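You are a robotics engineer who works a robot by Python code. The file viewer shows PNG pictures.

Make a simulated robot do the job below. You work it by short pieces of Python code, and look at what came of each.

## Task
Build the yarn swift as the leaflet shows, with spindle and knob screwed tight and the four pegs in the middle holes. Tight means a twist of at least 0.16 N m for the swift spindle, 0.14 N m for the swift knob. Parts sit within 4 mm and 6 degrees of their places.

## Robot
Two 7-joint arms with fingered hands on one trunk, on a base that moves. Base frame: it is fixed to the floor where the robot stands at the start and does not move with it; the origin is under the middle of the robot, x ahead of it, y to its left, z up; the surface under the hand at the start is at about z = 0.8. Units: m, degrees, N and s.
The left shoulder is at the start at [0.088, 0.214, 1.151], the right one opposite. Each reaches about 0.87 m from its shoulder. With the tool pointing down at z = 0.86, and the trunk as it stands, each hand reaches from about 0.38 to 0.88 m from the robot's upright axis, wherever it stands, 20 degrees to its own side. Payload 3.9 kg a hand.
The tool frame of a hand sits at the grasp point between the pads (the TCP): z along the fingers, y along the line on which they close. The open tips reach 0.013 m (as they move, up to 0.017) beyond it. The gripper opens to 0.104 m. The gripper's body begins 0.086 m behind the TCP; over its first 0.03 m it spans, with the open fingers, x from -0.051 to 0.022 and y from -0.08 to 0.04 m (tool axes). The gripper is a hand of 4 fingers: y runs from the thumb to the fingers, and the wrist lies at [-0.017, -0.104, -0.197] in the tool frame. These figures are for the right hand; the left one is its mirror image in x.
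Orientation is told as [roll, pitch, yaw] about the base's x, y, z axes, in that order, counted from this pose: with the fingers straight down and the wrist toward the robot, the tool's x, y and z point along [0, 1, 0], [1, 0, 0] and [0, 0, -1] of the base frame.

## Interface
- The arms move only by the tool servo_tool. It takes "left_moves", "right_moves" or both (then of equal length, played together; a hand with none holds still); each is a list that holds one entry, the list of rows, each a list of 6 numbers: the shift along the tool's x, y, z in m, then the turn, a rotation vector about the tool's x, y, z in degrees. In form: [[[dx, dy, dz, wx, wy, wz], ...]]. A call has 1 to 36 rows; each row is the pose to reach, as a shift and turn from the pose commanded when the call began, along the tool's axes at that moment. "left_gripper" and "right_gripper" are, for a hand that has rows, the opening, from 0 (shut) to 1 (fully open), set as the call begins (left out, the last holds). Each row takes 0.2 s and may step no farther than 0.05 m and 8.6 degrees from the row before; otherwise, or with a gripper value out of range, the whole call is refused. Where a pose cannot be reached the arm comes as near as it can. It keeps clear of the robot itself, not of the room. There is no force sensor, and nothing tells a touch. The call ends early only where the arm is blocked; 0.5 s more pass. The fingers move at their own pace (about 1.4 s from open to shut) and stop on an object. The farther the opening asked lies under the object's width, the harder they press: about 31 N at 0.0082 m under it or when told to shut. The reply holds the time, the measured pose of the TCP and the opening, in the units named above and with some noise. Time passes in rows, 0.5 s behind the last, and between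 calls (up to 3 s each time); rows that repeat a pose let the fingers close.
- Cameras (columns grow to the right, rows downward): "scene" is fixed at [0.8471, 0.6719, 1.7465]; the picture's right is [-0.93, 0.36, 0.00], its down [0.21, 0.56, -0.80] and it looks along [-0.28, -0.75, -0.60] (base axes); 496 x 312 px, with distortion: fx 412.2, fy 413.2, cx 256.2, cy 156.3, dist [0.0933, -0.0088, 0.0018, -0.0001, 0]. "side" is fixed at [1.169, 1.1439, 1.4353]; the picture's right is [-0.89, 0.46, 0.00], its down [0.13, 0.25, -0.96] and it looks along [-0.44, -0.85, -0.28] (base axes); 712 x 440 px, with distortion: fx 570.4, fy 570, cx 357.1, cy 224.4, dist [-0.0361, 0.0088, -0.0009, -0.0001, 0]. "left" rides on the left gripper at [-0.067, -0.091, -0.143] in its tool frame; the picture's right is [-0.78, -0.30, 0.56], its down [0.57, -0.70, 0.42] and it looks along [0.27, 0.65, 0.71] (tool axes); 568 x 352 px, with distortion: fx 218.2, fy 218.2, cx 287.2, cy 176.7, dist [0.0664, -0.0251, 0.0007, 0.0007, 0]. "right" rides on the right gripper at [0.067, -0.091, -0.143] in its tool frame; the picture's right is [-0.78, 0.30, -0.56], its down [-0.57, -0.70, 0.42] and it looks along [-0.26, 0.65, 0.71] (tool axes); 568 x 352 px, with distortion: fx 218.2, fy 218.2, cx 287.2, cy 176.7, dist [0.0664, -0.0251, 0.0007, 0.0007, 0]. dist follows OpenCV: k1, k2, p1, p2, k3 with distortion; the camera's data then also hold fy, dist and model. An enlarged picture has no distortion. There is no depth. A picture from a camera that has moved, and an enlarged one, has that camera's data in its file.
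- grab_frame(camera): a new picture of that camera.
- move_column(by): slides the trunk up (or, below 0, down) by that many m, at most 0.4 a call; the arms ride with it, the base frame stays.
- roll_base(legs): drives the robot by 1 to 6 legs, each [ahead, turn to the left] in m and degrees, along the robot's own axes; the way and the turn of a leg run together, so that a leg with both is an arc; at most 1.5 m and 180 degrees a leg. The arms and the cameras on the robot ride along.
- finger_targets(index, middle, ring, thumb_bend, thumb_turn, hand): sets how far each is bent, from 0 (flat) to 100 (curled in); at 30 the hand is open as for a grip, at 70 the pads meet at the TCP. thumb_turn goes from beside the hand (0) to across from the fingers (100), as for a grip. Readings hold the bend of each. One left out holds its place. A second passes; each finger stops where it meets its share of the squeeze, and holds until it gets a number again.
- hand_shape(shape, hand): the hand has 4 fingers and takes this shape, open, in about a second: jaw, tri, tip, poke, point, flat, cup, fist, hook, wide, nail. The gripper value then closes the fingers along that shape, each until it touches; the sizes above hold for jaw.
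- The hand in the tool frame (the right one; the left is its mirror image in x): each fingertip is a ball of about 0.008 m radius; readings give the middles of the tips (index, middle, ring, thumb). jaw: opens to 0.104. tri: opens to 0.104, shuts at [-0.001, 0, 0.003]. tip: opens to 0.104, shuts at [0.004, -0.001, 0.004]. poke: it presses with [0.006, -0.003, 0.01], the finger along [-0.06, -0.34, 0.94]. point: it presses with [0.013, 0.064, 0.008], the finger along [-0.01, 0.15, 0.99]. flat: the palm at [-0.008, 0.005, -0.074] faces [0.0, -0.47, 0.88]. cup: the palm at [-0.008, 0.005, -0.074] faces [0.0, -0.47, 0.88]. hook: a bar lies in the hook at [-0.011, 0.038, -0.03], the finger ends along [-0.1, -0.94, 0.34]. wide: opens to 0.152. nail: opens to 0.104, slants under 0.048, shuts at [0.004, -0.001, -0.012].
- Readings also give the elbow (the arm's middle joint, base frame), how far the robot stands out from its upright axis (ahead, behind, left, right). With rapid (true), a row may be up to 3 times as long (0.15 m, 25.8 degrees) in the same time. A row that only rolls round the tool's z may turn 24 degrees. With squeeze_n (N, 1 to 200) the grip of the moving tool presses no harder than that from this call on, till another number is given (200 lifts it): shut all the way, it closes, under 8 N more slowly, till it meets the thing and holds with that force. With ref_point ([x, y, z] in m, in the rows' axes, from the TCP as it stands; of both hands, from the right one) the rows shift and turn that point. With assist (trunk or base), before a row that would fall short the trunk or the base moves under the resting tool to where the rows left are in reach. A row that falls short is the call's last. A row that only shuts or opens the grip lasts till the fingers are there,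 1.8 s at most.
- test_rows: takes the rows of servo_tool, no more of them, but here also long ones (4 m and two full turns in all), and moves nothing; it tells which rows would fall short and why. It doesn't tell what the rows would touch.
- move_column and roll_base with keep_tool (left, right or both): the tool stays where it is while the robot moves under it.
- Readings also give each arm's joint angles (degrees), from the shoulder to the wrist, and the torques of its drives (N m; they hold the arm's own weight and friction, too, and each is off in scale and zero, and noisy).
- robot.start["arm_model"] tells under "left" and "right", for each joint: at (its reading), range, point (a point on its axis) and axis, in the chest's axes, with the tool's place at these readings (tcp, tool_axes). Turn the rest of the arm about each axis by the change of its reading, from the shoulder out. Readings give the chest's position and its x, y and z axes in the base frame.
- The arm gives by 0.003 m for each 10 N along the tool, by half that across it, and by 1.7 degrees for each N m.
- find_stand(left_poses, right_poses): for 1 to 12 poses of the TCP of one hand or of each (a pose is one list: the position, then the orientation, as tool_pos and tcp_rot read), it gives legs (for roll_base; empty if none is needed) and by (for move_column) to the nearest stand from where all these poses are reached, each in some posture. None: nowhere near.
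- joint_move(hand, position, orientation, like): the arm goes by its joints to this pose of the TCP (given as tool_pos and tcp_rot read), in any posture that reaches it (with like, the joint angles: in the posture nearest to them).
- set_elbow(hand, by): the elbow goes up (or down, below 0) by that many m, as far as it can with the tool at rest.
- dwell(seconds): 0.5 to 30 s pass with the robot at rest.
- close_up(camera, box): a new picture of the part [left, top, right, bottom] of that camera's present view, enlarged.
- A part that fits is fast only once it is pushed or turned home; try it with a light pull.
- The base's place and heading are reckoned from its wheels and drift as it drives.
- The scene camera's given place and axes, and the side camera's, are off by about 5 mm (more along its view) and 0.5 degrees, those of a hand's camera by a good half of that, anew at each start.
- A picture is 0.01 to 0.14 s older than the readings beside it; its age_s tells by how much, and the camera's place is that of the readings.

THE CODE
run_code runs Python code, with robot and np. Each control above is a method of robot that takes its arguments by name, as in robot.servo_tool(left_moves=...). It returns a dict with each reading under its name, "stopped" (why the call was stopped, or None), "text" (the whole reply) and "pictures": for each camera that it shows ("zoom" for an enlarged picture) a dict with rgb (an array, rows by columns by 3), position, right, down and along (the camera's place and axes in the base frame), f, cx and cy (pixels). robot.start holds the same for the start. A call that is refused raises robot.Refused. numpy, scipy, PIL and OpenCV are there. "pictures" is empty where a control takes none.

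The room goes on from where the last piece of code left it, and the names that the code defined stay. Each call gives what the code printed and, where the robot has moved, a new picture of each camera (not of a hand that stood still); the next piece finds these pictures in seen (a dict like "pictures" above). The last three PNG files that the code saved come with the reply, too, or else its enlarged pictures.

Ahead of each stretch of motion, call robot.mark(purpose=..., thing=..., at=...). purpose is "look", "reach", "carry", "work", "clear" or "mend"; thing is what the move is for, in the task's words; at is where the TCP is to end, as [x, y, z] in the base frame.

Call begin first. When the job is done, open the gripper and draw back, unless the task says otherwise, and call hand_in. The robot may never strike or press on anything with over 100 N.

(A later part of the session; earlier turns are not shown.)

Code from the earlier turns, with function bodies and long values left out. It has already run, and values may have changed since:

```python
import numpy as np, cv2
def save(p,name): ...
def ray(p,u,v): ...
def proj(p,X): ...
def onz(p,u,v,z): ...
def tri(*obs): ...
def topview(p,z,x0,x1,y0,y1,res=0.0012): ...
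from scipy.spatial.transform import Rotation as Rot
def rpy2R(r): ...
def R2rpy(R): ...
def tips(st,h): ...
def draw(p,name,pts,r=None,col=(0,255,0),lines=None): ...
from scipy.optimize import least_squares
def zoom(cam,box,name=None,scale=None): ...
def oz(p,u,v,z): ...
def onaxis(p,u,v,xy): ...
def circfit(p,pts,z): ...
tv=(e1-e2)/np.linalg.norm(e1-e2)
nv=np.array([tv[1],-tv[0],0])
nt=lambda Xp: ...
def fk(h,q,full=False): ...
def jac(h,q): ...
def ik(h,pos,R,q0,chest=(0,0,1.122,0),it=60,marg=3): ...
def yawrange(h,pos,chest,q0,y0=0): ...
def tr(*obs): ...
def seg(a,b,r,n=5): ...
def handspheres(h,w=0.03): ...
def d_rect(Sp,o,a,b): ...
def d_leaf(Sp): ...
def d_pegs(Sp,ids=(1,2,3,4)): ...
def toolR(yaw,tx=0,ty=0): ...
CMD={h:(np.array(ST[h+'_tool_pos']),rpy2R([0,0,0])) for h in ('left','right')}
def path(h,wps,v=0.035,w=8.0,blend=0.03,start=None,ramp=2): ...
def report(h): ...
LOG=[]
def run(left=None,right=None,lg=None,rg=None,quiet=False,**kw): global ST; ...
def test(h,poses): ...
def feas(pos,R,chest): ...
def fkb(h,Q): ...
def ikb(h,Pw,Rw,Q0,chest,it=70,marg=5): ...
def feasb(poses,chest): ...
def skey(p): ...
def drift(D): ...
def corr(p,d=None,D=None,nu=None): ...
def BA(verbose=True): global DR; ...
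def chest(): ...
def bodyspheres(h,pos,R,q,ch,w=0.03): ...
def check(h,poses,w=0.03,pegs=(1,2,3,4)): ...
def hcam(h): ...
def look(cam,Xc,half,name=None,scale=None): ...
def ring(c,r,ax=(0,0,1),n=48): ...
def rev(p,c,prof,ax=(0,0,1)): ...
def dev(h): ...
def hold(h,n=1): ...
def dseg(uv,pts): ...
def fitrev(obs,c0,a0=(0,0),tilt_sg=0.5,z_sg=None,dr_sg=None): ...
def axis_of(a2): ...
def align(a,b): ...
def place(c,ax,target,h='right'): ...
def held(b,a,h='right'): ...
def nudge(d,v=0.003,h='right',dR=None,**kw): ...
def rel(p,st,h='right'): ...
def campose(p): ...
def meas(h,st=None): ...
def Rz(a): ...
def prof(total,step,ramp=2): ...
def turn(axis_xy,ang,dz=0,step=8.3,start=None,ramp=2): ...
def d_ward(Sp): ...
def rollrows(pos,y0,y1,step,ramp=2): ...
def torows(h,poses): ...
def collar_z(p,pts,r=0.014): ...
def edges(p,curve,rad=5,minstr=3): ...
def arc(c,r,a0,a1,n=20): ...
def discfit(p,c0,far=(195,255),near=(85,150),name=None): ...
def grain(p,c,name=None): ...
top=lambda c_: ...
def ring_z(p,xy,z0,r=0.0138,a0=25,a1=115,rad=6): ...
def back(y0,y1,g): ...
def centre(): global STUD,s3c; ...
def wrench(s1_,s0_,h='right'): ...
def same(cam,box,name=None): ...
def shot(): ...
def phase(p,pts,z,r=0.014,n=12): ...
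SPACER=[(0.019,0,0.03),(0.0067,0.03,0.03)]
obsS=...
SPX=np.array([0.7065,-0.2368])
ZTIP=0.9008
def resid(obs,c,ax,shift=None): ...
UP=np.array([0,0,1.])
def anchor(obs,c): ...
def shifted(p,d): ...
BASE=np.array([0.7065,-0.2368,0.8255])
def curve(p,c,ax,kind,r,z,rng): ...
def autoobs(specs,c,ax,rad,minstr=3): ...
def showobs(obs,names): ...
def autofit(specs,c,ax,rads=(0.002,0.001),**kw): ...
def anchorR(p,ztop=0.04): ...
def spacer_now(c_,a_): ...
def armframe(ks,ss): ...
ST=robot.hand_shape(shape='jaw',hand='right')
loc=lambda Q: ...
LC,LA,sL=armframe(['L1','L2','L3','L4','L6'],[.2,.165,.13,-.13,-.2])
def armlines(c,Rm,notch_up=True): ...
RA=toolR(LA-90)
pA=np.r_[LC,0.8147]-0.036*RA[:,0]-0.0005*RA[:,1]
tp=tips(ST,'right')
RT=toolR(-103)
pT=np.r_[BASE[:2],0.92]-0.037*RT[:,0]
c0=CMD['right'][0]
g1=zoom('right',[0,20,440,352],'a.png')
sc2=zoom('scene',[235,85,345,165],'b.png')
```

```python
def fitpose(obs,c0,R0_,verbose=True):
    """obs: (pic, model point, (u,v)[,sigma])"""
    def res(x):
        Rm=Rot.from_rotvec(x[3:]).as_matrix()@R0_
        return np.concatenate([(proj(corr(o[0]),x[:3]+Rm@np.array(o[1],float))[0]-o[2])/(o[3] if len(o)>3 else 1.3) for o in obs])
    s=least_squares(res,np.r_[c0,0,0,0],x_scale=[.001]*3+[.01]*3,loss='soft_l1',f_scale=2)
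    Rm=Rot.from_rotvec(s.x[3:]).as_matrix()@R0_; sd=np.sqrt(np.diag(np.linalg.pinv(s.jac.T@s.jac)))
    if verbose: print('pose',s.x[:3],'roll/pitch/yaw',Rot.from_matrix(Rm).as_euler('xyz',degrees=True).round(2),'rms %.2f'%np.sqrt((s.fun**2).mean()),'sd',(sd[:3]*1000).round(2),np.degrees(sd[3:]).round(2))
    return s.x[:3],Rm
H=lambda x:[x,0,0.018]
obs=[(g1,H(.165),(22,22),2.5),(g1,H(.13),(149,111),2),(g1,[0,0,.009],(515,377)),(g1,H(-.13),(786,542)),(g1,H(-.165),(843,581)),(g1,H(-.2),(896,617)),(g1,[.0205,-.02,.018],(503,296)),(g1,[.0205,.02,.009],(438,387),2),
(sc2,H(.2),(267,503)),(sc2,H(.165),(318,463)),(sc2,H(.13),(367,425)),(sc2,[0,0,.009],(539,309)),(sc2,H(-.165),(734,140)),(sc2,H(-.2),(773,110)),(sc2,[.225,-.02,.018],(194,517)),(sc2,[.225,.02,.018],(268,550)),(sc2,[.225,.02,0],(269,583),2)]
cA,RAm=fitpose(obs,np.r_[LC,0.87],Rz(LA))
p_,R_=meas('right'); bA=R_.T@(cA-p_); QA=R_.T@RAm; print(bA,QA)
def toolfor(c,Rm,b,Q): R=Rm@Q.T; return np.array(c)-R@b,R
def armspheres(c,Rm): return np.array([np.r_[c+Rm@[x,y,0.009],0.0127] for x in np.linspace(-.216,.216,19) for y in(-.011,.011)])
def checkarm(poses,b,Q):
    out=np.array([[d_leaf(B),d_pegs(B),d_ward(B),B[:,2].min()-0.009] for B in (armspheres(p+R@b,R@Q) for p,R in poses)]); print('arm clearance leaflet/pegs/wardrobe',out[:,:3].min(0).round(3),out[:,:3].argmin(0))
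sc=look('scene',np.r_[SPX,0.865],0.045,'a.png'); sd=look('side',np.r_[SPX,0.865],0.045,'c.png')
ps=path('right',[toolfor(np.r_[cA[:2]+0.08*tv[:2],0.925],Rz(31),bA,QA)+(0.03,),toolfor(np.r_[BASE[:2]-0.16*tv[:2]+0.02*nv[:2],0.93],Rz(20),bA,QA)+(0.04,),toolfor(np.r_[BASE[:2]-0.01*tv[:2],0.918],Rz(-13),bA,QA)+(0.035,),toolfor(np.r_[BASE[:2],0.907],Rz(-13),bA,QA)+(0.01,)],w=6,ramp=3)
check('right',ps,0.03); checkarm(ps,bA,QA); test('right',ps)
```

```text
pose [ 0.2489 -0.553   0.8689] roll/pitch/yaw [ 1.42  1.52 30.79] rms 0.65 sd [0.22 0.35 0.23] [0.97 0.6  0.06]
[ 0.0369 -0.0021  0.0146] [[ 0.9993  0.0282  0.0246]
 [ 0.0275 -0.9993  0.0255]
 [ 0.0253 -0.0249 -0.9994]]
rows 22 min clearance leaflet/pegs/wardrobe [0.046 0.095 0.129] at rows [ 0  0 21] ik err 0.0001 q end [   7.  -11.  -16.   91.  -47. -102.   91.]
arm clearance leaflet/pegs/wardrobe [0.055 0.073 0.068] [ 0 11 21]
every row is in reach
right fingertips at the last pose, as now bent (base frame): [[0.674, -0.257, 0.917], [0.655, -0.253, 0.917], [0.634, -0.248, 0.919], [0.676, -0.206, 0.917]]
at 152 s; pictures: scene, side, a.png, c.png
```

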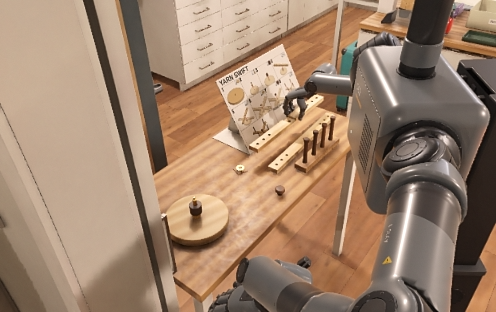

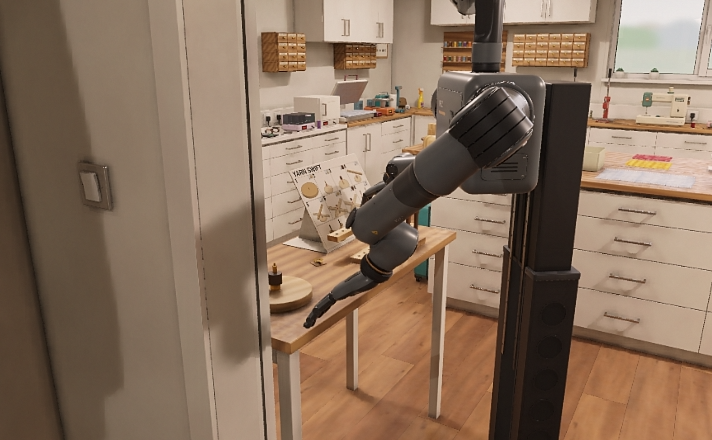

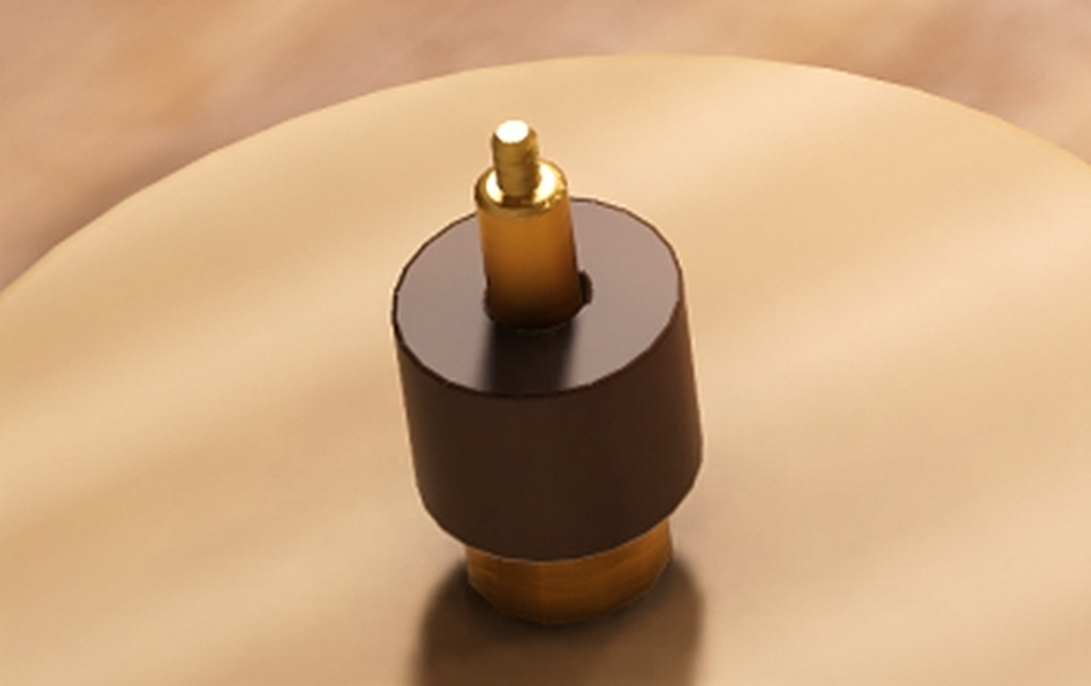

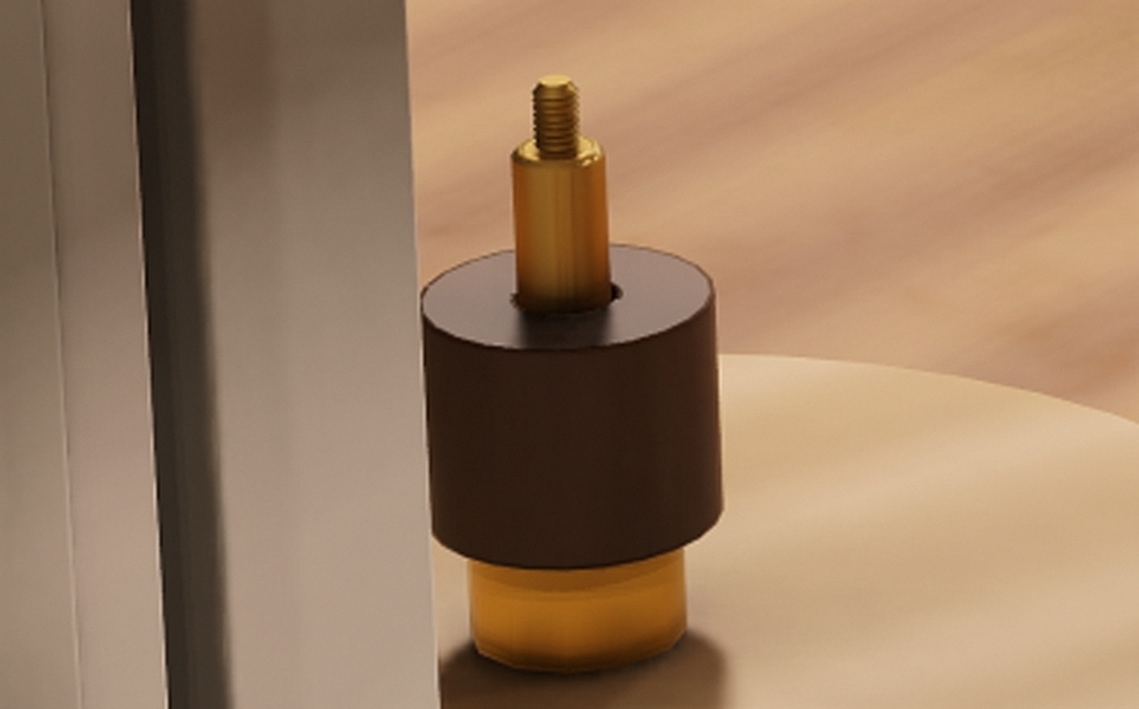

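```python
import inspect
for p,R in ps: print((p+R@bA).round(3), Rot.from_matrix(R@QA).as_euler('xyz',degrees=True).round(1))
print(list(ST.keys()))
```

```text
[ 0.253 -0.551  0.873] [ 1.3  1.4 30.7]
[ 0.264 -0.545  0.881] [ 1.1  1.2 30.8]
[ 0.28  -0.535  0.894] [ 0.8  0.8 30.8]
[ 0.301 -0.522  0.91 ] [ 0.4  0.4 30.8]
[ 0.326 -0.506  0.92 ] [ 0.1  0.1 30.3]
[ 0.354 -0.488  0.925] [ 0.   0.  29.4]
[ 0.385 -0.467  0.926] [ 0.   0.  28.2]
[ 0.417 -0.445  0.927] [ 0.   0.  26.8]
[ 0.448 -0.424  0.927] [ 0.   0.  25.5]
[ 0.48  -0.403  0.928] [ 0.   0.  24.2]
[ 0.511 -0.381  0.929] [ 0.   0.  22.9]
[ 0.542 -0.36   0.929] [ 0.   0.  21.4]
[ 0.571 -0.34   0.929] [ 0.   0.  18.8]
[ 0.596 -0.322  0.928] [ 0.   0.  14.8]
[ 0.618 -0.306  0.926] [0.  0.  9.5]
[ 0.639 -0.289  0.924] [0.  0.  3.8]
[ 0.659 -0.273  0.922] [-0.   0.  -1.9]
[ 0.679 -0.258  0.92 ] [ 0.   0.  -7.3]
[ 0.693 -0.246  0.916] [  0.    0.  -10.9]
[ 0.702 -0.24   0.912] [  0.    0.  -12.8]
[ 0.705 -0.237  0.908] [  0.   0. -13.]
[ 0.707 -0.237  0.907] [  0.   0. -13.]
['stopped', 'text', 'time_s', 'left_tool_pos', 'left_tcp_rot', 'left_grip_width', 'left_shape', 'left_bend', 'left_fingertips', 'left_joint angles', 'left_joint torques', 'left_elbow', 'right_tool_pos', 'right_tcp_rot', 'right_grip_width', 'right_shape', 'right_bend', 'right_fingertips', 'right_joint angles', 'right_joint torques', 'right_elbow', "right joints allow a turn about the tool's z of", 'trunk travel left (down, up)', 'robot x, y, heading', 'stands out', 'chest position', 'chest axes', 'pictures']
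at 152 s; pictures: none, as the robot has not moved
```

```python
SH={c_:anchor([o for o in obsS if o[0]['cam']==c_],BASE) for c_ in('scene','side')}
robot.mark(purpose='carry',thing='lower swift arm',at=[float(x) for x in ps[-1][0]-[0,0,0.035]])
run(right=ps)
p_,R_=meas('right'); cA=p_+R_@bA; RA=R_@QA; print(cA,Rot.from_matrix(RA).as_euler('xyz',degrees=True))
tip_=np.array([BASE[0],BASE[1],0.905])
r1=look('right',tip_,0.04); draw(corr(r1),'a.png',None)
s1=look('scene',tip_,0.06); draw(corr(s1),'b.png',None)
d1=look('side',tip_,0.06); draw(corr(d1),'c.png',None)
```

```text
scene shift mm [0.12 0.55] rms 0.96
side shift mm [0.09 0.89] rms 0.86
right t=156.8 pos [ 0.6708 -0.2315  0.9186] rot [1.5, -1.5, -101.5] dev mm [ 1.1 -0.3 -2.1] deg [-0.01 -0.13 -0.04] w 0.028 
   q [10.0, 2.1, -26.3, 93.1, -32.5, -109.3, 99.8] tau [10.52, -1.65, 1.47, 8.54, -1.88, 0.2, 0.18] elbow [0.3363, -0.1197, 1.0426] chest z 1.3227 stopped None
[ 0.7076 -0.2371  0.905 ] [  0.0174  -0.1269 -13.0365]
at 157 s; pictures: scene, right, side, a.png, b.png, c.png
```

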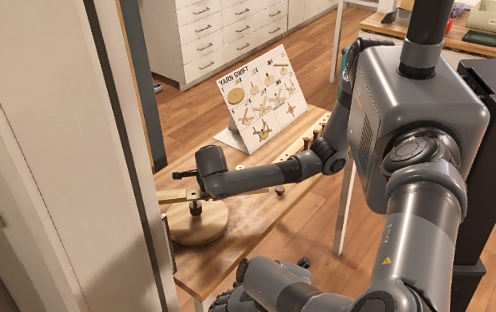

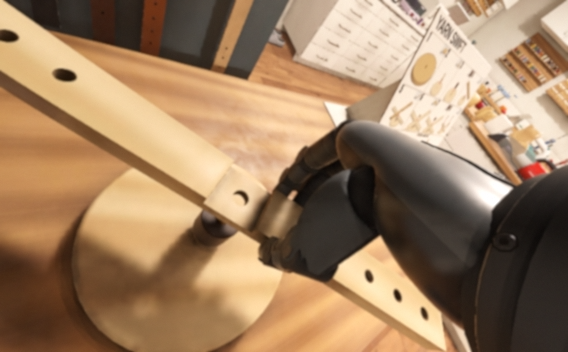

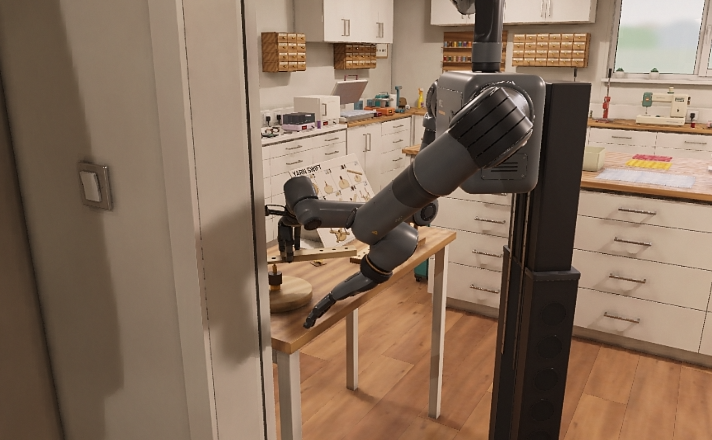

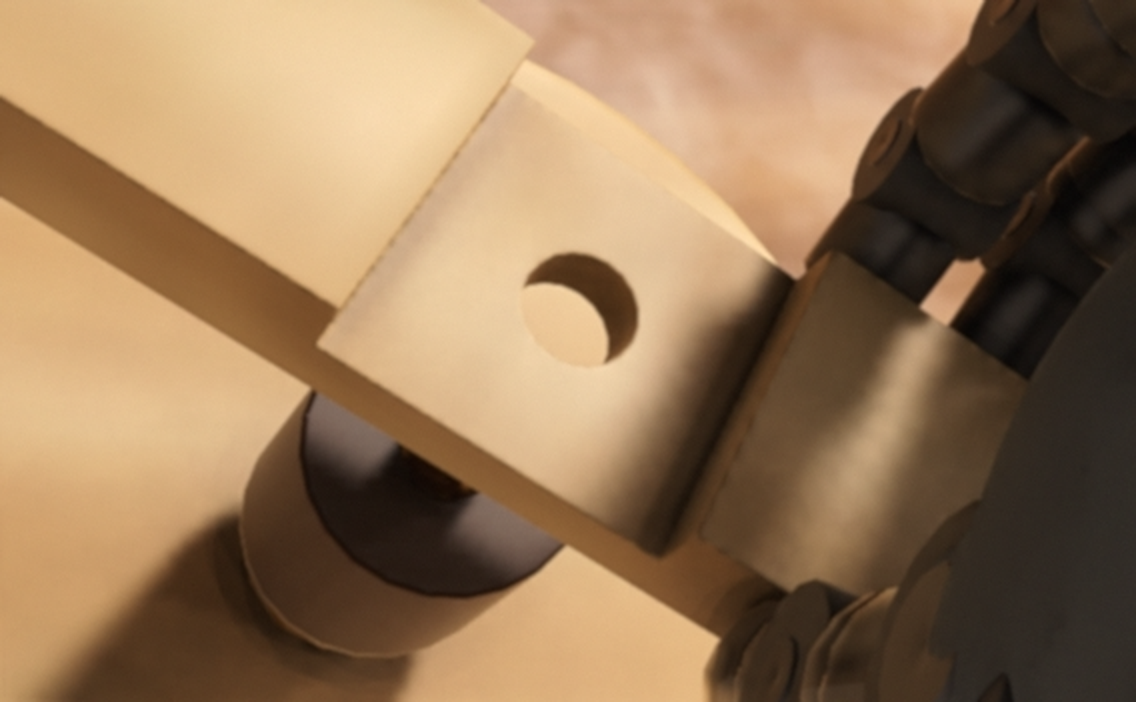

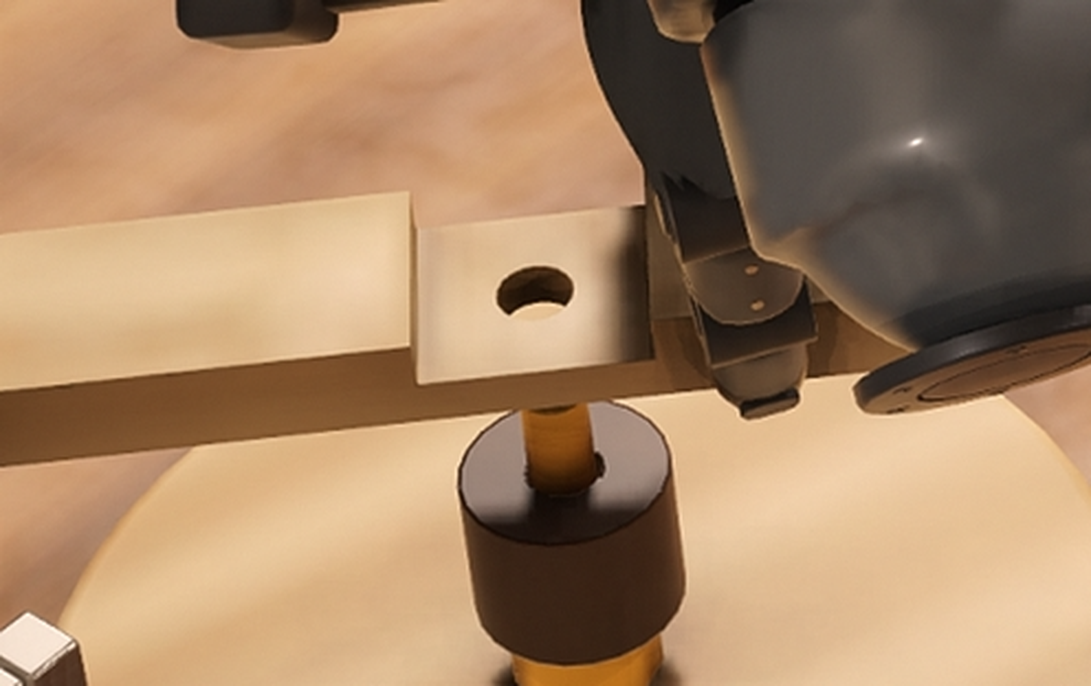

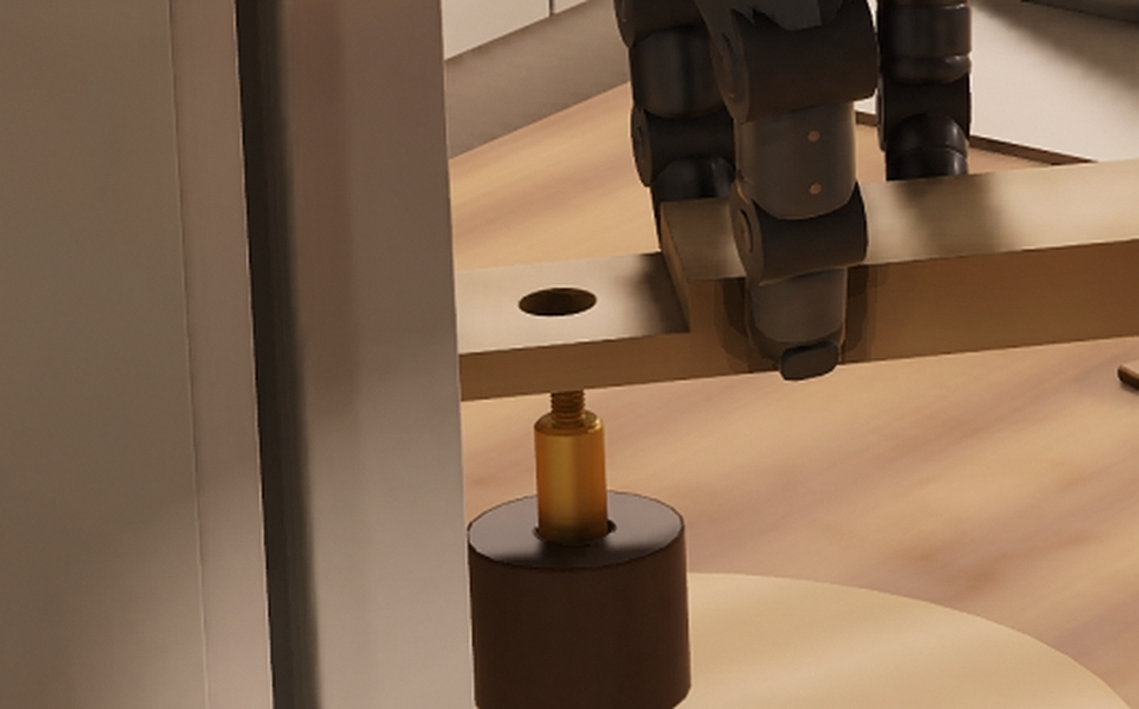

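```python
s1s=shifted(s1,SH['scene']); d1s=shifted(d1,SH['side'])
c0=cA+[0,0,0.009]
c,ax,obs=autofit([(s1s,'ring',0.0065,0,(0,360)),(d1s,'ring',0.0065,0,(0,360))],c0,UP.copy(),tilt_sg=0.01,dr_sg=0.0003)
print(c-BASE)
c2,ax2,obs2=autofit([(corr(r1),'ring',0.0065,0,(0,360))],np.array([c[0],c[1],c[2]]),UP.copy(),tilt_sg=0.01,z_sg=0.0001)
print(c2-BASE)
for p,n in((corr(r1),'a.png'),(s1s,'b.png'),(d1s,'c.png')):
    draw(p,n,None,lines=armlines(c-[0,0,0.009],RA)+rev(p,BASE,[(0.006,0.0465,0.0655),(0.003,0.0655,0.0755)])+rev(p,BASE+[0,0,0.016],SPACER))
```

```text
fit [ 0.707  -0.2386  0.9132] axis [0.0052 0.0072 1.    ] tilt 0.5 dr 0.20 rms 0.47 sd mm [0.11 0.29 0.17] deg [0.5 0.5]
fit [ 0.707  -0.2386  0.9132] axis [0.0089 0.0117 0.9999] tilt 0.8 dr 0.20 rms 0.40 sd mm [0.11 0.27 0.16] deg [0.5 0.5]
[ 0.0005 -0.0018  0.0877]
fit [ 0.7081 -0.2382  0.9132] axis [0.0033 0.0106 0.9999] tilt 0.6 dr 0.00 rms 0.78 sd mm [0.11 0.12 0.1 ] deg [0.6 0.6]
fit [ 0.7082 -0.2382  0.9132] axis [0.0067 0.0197 0.9998] tilt 1.2 dr 0.00 rms 0.73 sd mm [0.11 0.12 0.1 ] deg [0.6 0.6]
[ 0.0017 -0.0014  0.0877]
at 157 s; pictures: a.png, b.png, c.png
```

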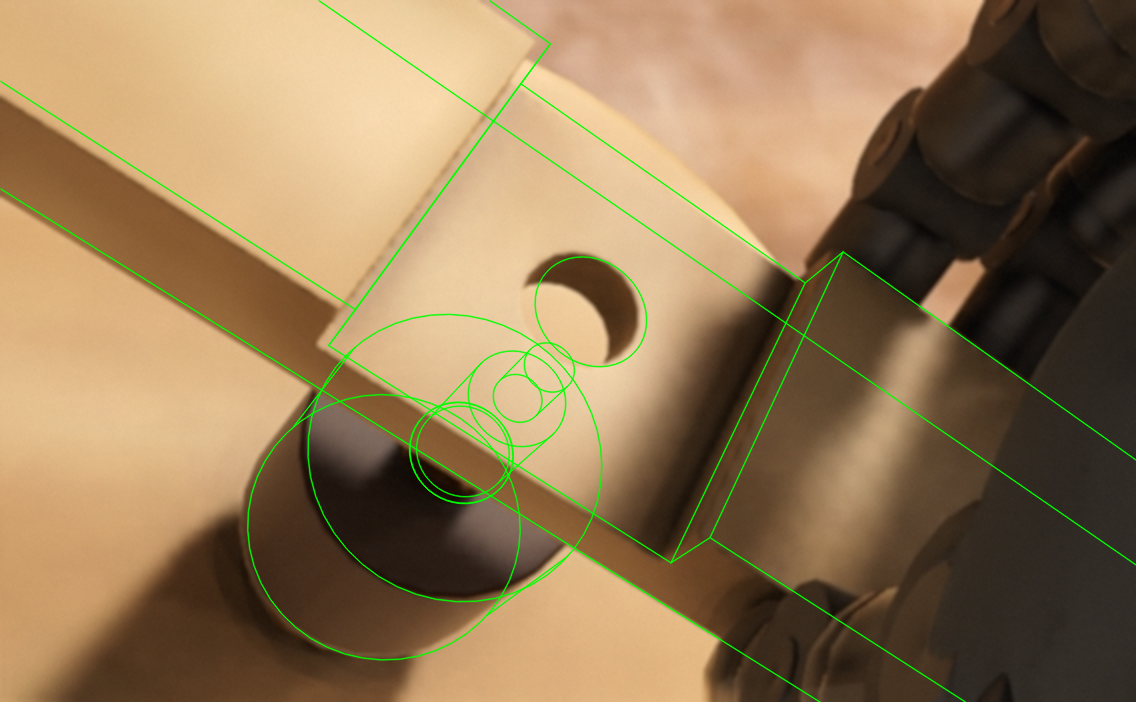

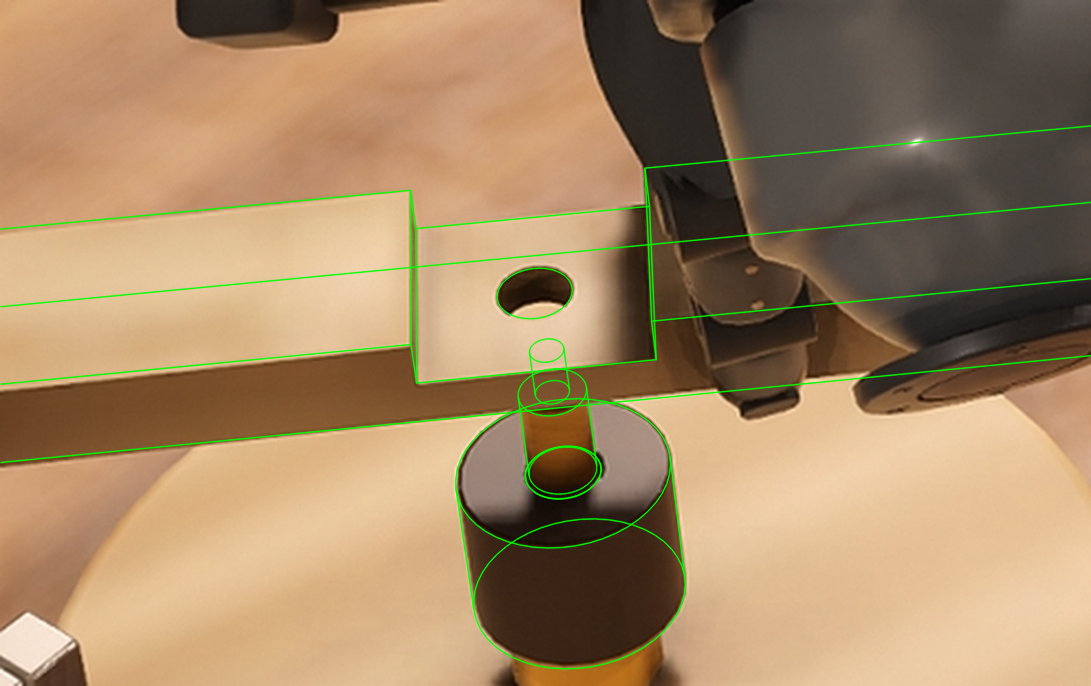

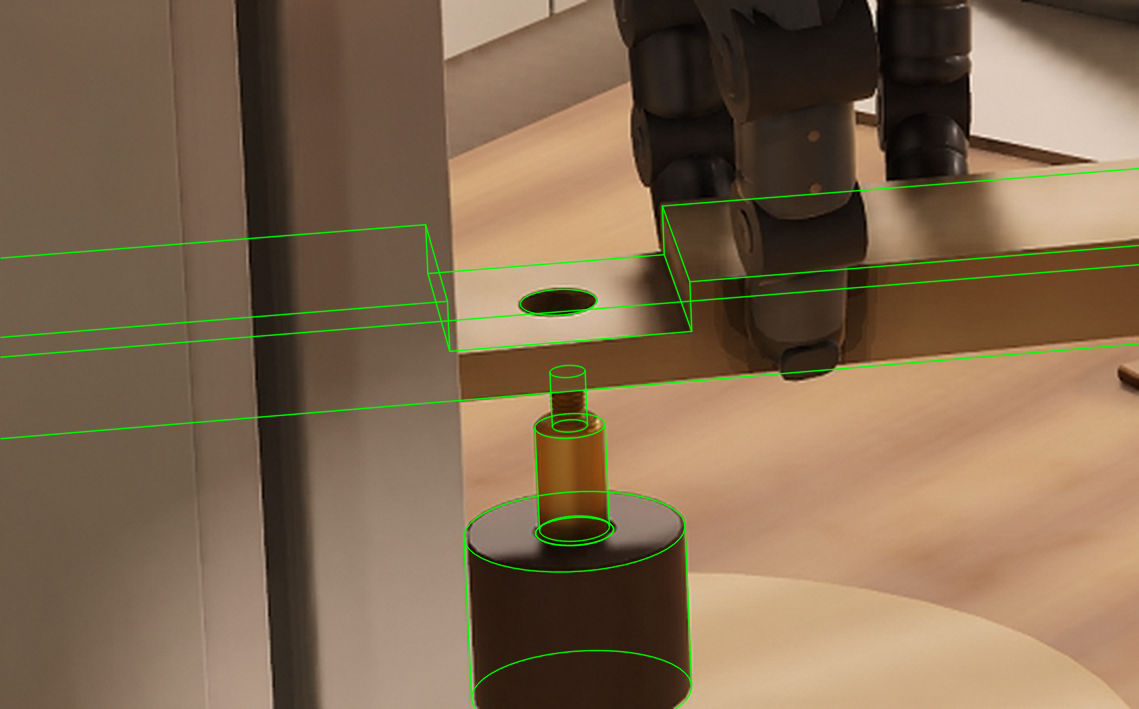

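```python
pc,Rc=CMD['right']
run(right=path('right',[(pc+[-0.0008,0.0015,-0.003],Rc,0.003),(pc+[-0.0008,0.0015,-0.0107],Rc,0.004)],ramp=1))
def armfit(zc,Rm,notch_up=True,show=True):
    tip_=np.array([BASE[0],BASE[1],zc])
    r1=corr(look('right',tip_,0.04)); s1=shifted(look('scene',tip_,0.05),SH['scene']); d1=shifted(look('side',tip_,0.05),SH['side'])
    p_,R_=meas('right'); c0=p_+R_@bA+[0,0,0.009 if notch_up else 0.018]
    c,ax,obs=autofit([(s1,'ring',0.0065,0,(0,360)),(d1,'ring',0.0065,0,(0,360))],c0,UP.copy(),tilt_sg=0.01,dr_sg=0.0003)
    print('fixed cams: hole - axis',((c-BASE)*1000).round(2),'z',c[2].round(4),' kin',((c0-BASE)*1000).round(2))
    if show:
        for p,n in((r1,'a.png'),(s1,'b.png'),(d1,'c.png')): draw(p,n,None,lines=[ring(c,0.0065)]+rev(p,BASE,[(0.003,0.0655,0.0755)]))
    return c,(r1,s1,d1)
c,pics=armfit(0.9,RA)
```

```text
right t=158.7 pos [ 0.6694 -0.2305  0.9095] rot [1.5, -1.5, -101.5] dev mm [ 0.5 -0.9 -0.5] deg [-0.01 -0.12 -0.06] w 0.028 
   q [9.2, 2.0, -26.5, 92.2, -32.6, -108.0, 100.7] tau [10.19, -1.89, 1.17, 8.66, -1.82, 0.06, 0.12] elbow [0.3288, -0.1164, 1.0411] chest z 1.3227 stopped None
fit [ 0.7057 -0.2378  0.9027] axis [-0.0013 -0.0244  0.9997] tilt 1.4 dr 0.08 rms 2.64 sd mm [0.12 0.31 0.19] deg [0.5 0.9]
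fit [ 0.7057 -0.2376  0.9023] axis [ 0.0053 -0.0044  1.    ] tilt 0.4 dr 0.27 rms 0.68 sd mm [0.1  0.23 0.14] deg [0.5 0.6]
fixed cams: hole - axis [-0.76 -0.82 76.81] z 0.9023  kin [-0.3   0.59 79.35]
at 159 s; pictures: scene, right, side, a.png, b.png, c.png
```

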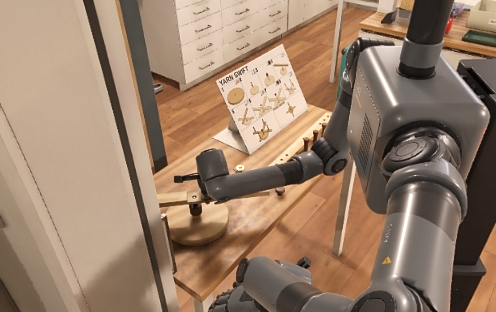

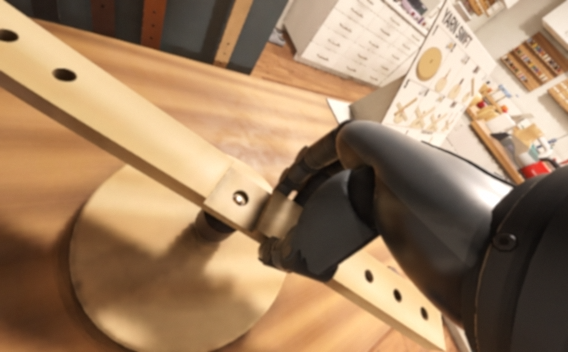

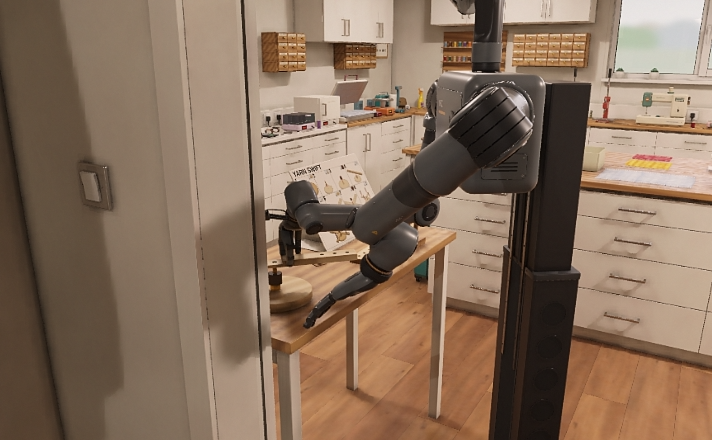

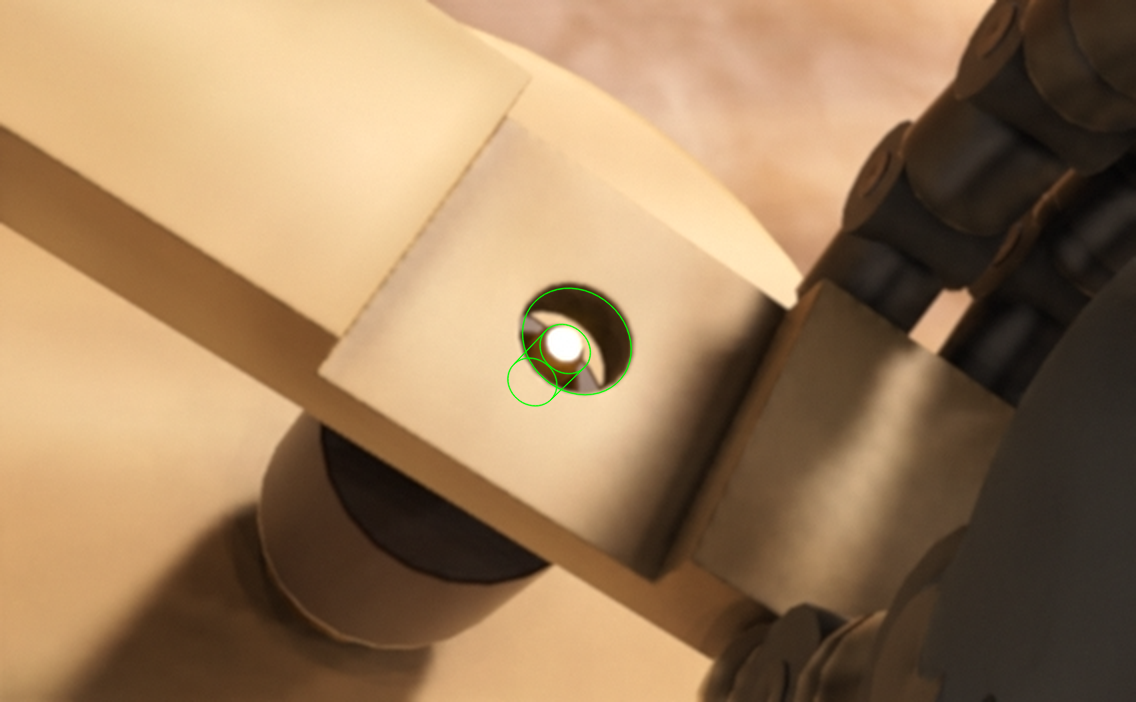

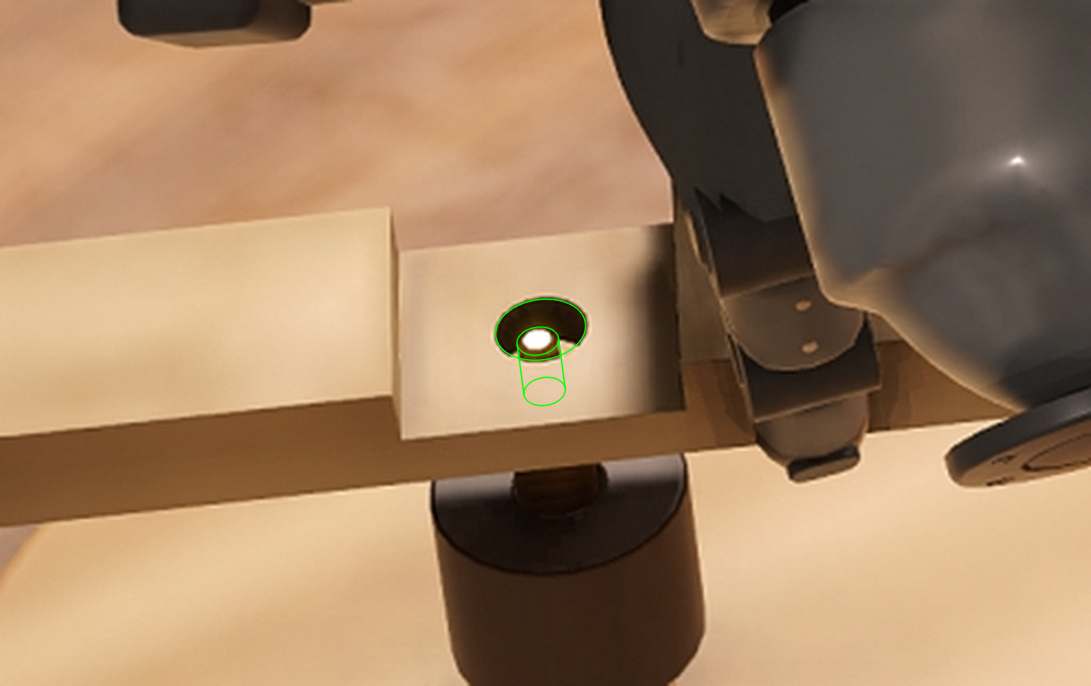

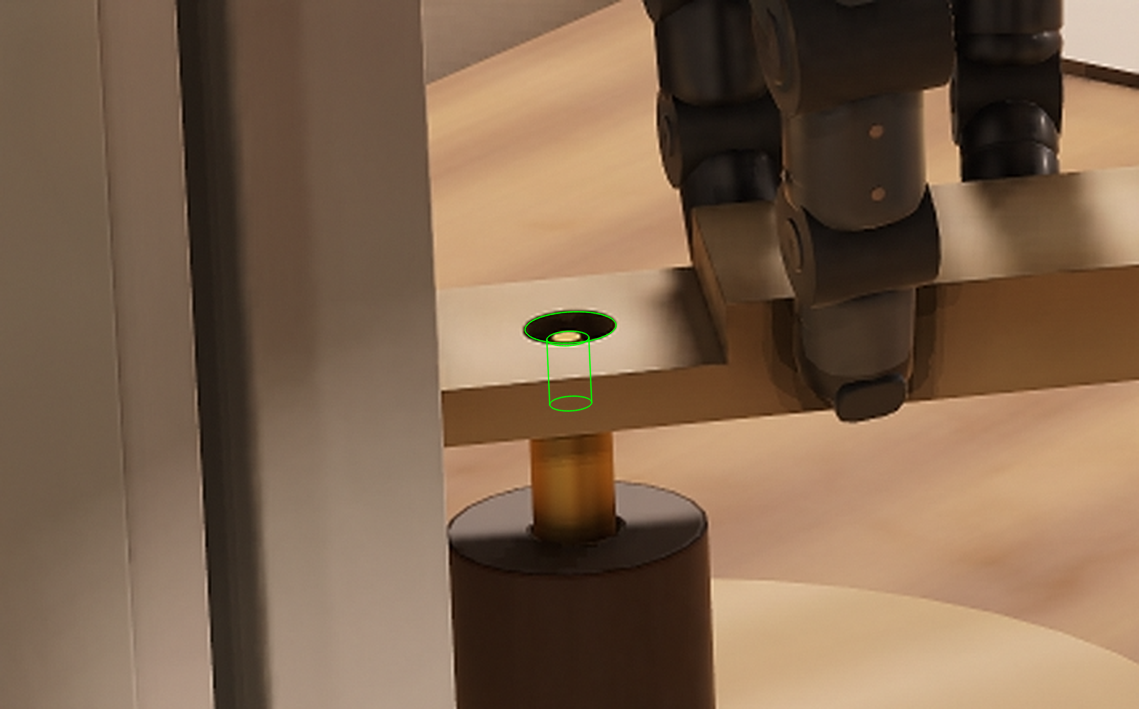

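```python
r1,s1,d1=pics
def relfit(pics,tips_px,c0,r=0.0065,zt=ZTIP):
    """shift every picture so that the spindle tip falls on its seen pixel, then fit the hole"""
    T_=np.array([BASE[0],BASE[1],zt]); out=[]
    for p,uv in zip(pics,tips_px):
        if uv is None: continue
        o,d=ray(p,*uv); off=(T_-o)-d*((T_-o)@d); q=dict(p); q['position']=p['position']+off; out.append(q); print(p['cam'],'shift',(off*1000).round(2))
    c,ax,obs=autofit([(q,'ring',r,0,(0,360)) for q in out],c0,UP.copy(),tilt_sg=0.01,dr_sg=0.0003,rads=(0.0015,0.001))
    print('hole - axis',((c-BASE)*1000).round(2),c[2]); return c
def blob(p,uv,rad=20,thr=225):
    s=p['scale']; g=p['rgb'].astype(float).min(2) if p['cam']!='side' else p['rgb'].astype(float)[...,0]
    yy,xx=np.mgrid[:g.shape[0],:g.shape[1]]; u=(uv[0]+.5)/s-.5; v=(uv[1]+.5)/s-.5; m=((xx-u)**2+(yy-v)**2<(rad/s)**2)&(g>thr)
    return (xx[m].mean()+.5)*s-.5,(yy[m].mean()+.5)*s-.5
tp=[blob(r1,(564,343),24),blob(s1,(537,339),16),(566,336.5)]; print(tp)
c=relfit(pics,tp,c)
```

```text
[(np.float64(563.875), np.float64(343.09615384615387)), (np.float64(536.9470588235295), np.float64(339.27058823529416)), (566, 336.5)]
right shift [-0.3   0.55 -0.24]
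scene shift [ 0.01  0.24 -0.26]
side shift [-0.13  0.19 -0.39]
fit [ 0.7056 -0.2375  0.9019] axis [0.0074 0.0069 0.9999] tilt 0.6 dr 0.22 rms 1.33 sd mm [0.07 0.12 0.1 ] deg [0.5 0.5]
fit [ 0.7056 -0.2375  0.9019] axis [0.013  0.0135 0.9998] tilt 1.1 dr 0.20 rms 0.34 sd mm [0.07 0.12 0.1 ] deg [0.5 0.5]
hole - axis [-0.86 -0.7  76.41] 0.9019087105651815
at 159 s; pictures: none, as the robot has not moved
```

```python
pc,Rc=CMD['right']
run(right=path('right',[(pc+[0.0008,0.0008,-0.0008],Rc,0.0013),(pc+[0.0008,0.0008,-0.007],Rc,0.002)],ramp=1))
print(wrench(LOG[-1],LOG[-2]))
c,pics=armfit(0.895,RA)
```

```text
right t=160.0 pos [ 0.6718 -0.2289  0.9035] rot [1.5, -1.5, -101.5] dev mm [ 2.1 -0.1  0.5] deg [-0.06 -0.16 -0.06] w 0.028 
   q [9.3, 1.8, -26.7, 91.0, -32.6, -107.3, 101.4] tau [11.0, -3.06, 1.89, 8.32, -1.78, 0.15, 0.13] elbow [0.3293, -0.1151, 1.041] chest z 1.3227 stopped None
(array([1. , 0.4, 0.3]), array([ 0.05,  0.08, -0.07]), array([0.82, 0.11]))
fit [ 0.7074 -0.2358  0.8971] axis [0.0124 0.0185 0.9998] tilt 1.3 dr 0.22 rms 2.05 sd mm [0.1  0.25 0.15] deg [0.6 0.7]
fit [ 0.7073 -0.2362  0.8969] axis [0.0174 0.0229 0.9996] tilt 1.6 dr 0.17 rms 0.84 sd mm [0.09 0.25 0.15] deg [0.5 0.5]
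fixed cams: hole - axis [ 0.79  0.6  71.37] z 0.8969  kin [ 2.14  2.15 73.4 ]
at 160 s; pictures: scene, right, side, a.png, b.png, c.png
```

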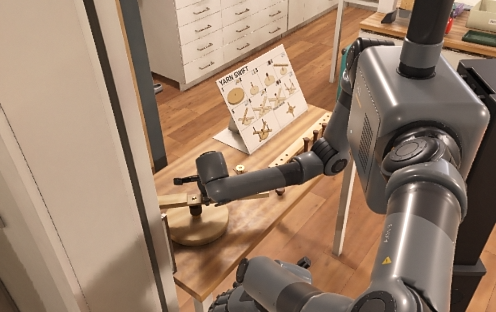

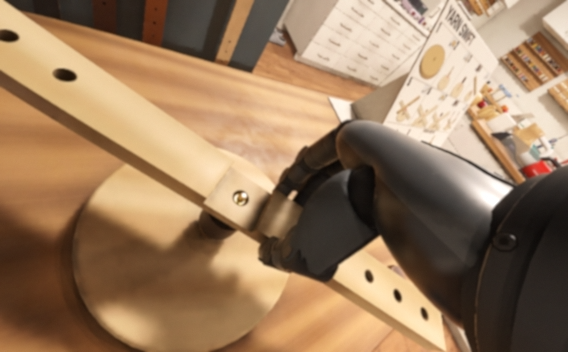

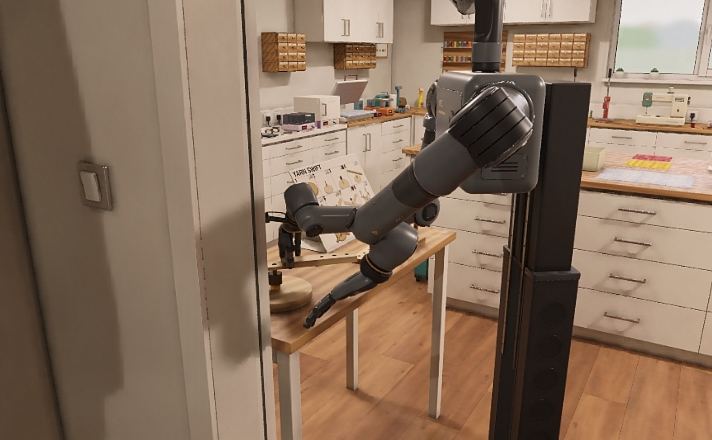

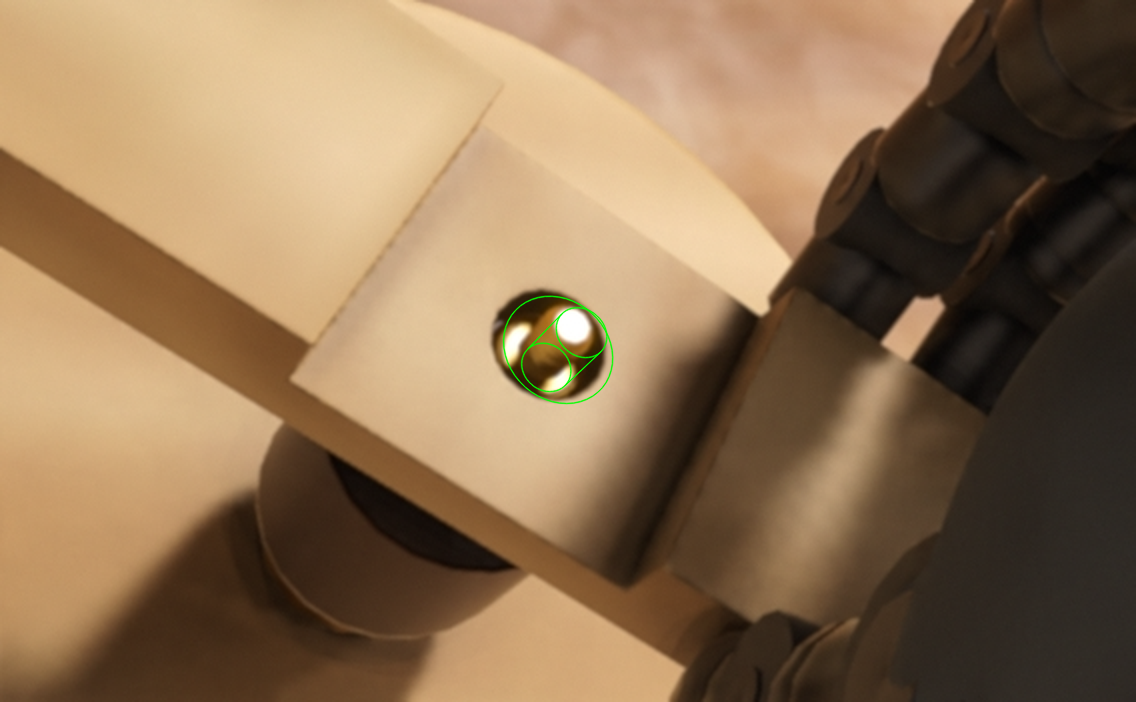

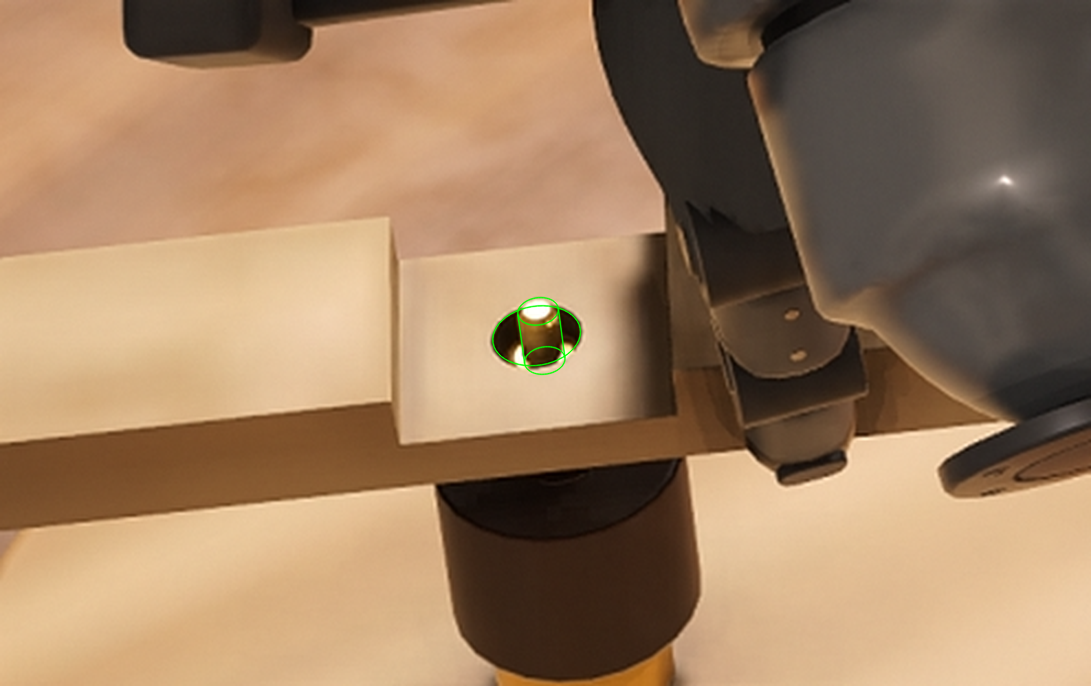

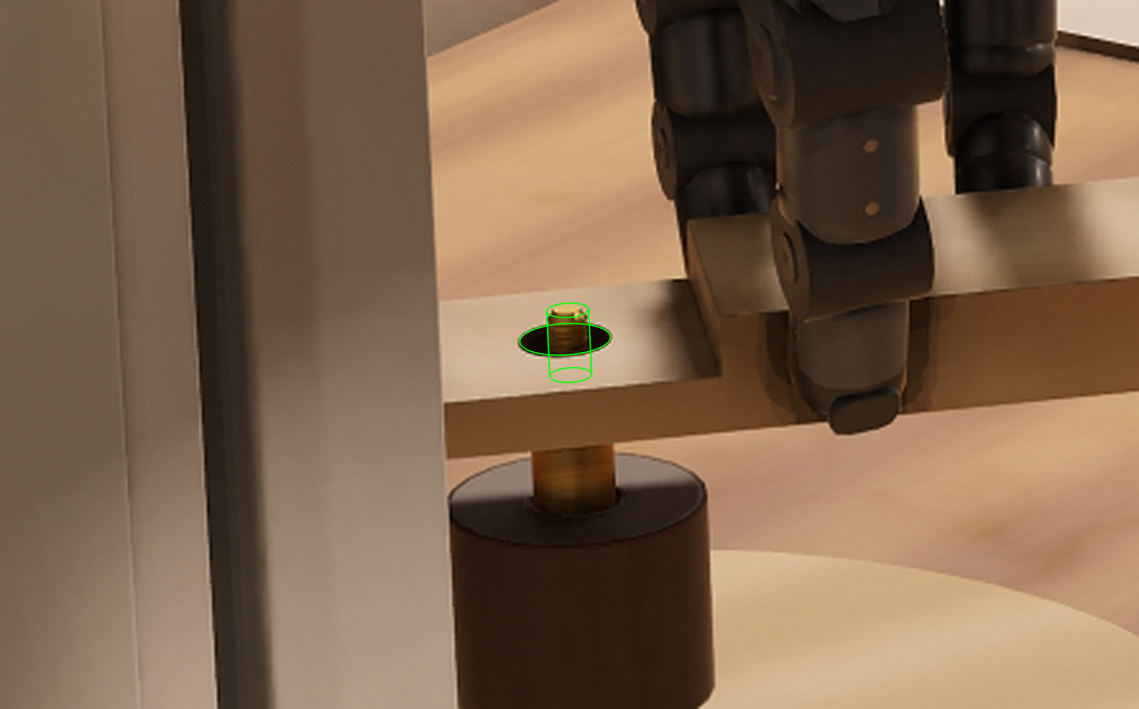

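```python
pc,Rc=CMD['right']
run(right=path('right',[(pc+[-0.0007,-0.0005,-0.003],Rc,0.003),(pc+[-0.0007,-0.0005,-0.0155],Rc,0.004)],ramp=1))
print(wrench(LOG[-1],LOG[-2]))
c,pics=armfit(0.882,RA)
```

```text
right t=161.6 pos [ 0.6694 -0.2294  0.887 ] rot [1.5, -1.4, -101.4] dev mm [ 0.5 -0.1 -0.5] deg [ 0.02 -0.18 -0.02] w 0.028 
   q [8.6, 1.8, -26.7, 89.0, -32.5, -104.9, 102.8] tau [9.41, -2.67, 1.32, 8.17, -1.62, 0.13, 0.11] elbow [0.3247, -0.112, 1.0395] chest z 1.3227 stopped None
(array([-0.8,  0.1, -1.7]), array([-0.07, -0.1 ,  0.07]), array([0.83, 0.11]))
fit [ 0.7057 -0.2399  0.8788] axis [ 0.0043 -0.0148  0.9999] tilt 0.9 dr 0.45 rms 3.46 sd mm [0.14 0.44 0.31] deg [0.6 0.7]
fit [ 0.7059 -0.2388  0.8797] axis [ 0.0008 -0.0137  0.9999] tilt 0.8 dr 0.31 rms 1.67 sd mm [0.11 0.35 0.24] deg [0.6 0.5]
fixed cams: hole - axis [-0.62 -2.   54.18] z 0.8797  kin [-0.19  1.74 56.9 ]
at 162 s; pictures: scene, right, side, a.png, b.png, c.png
```

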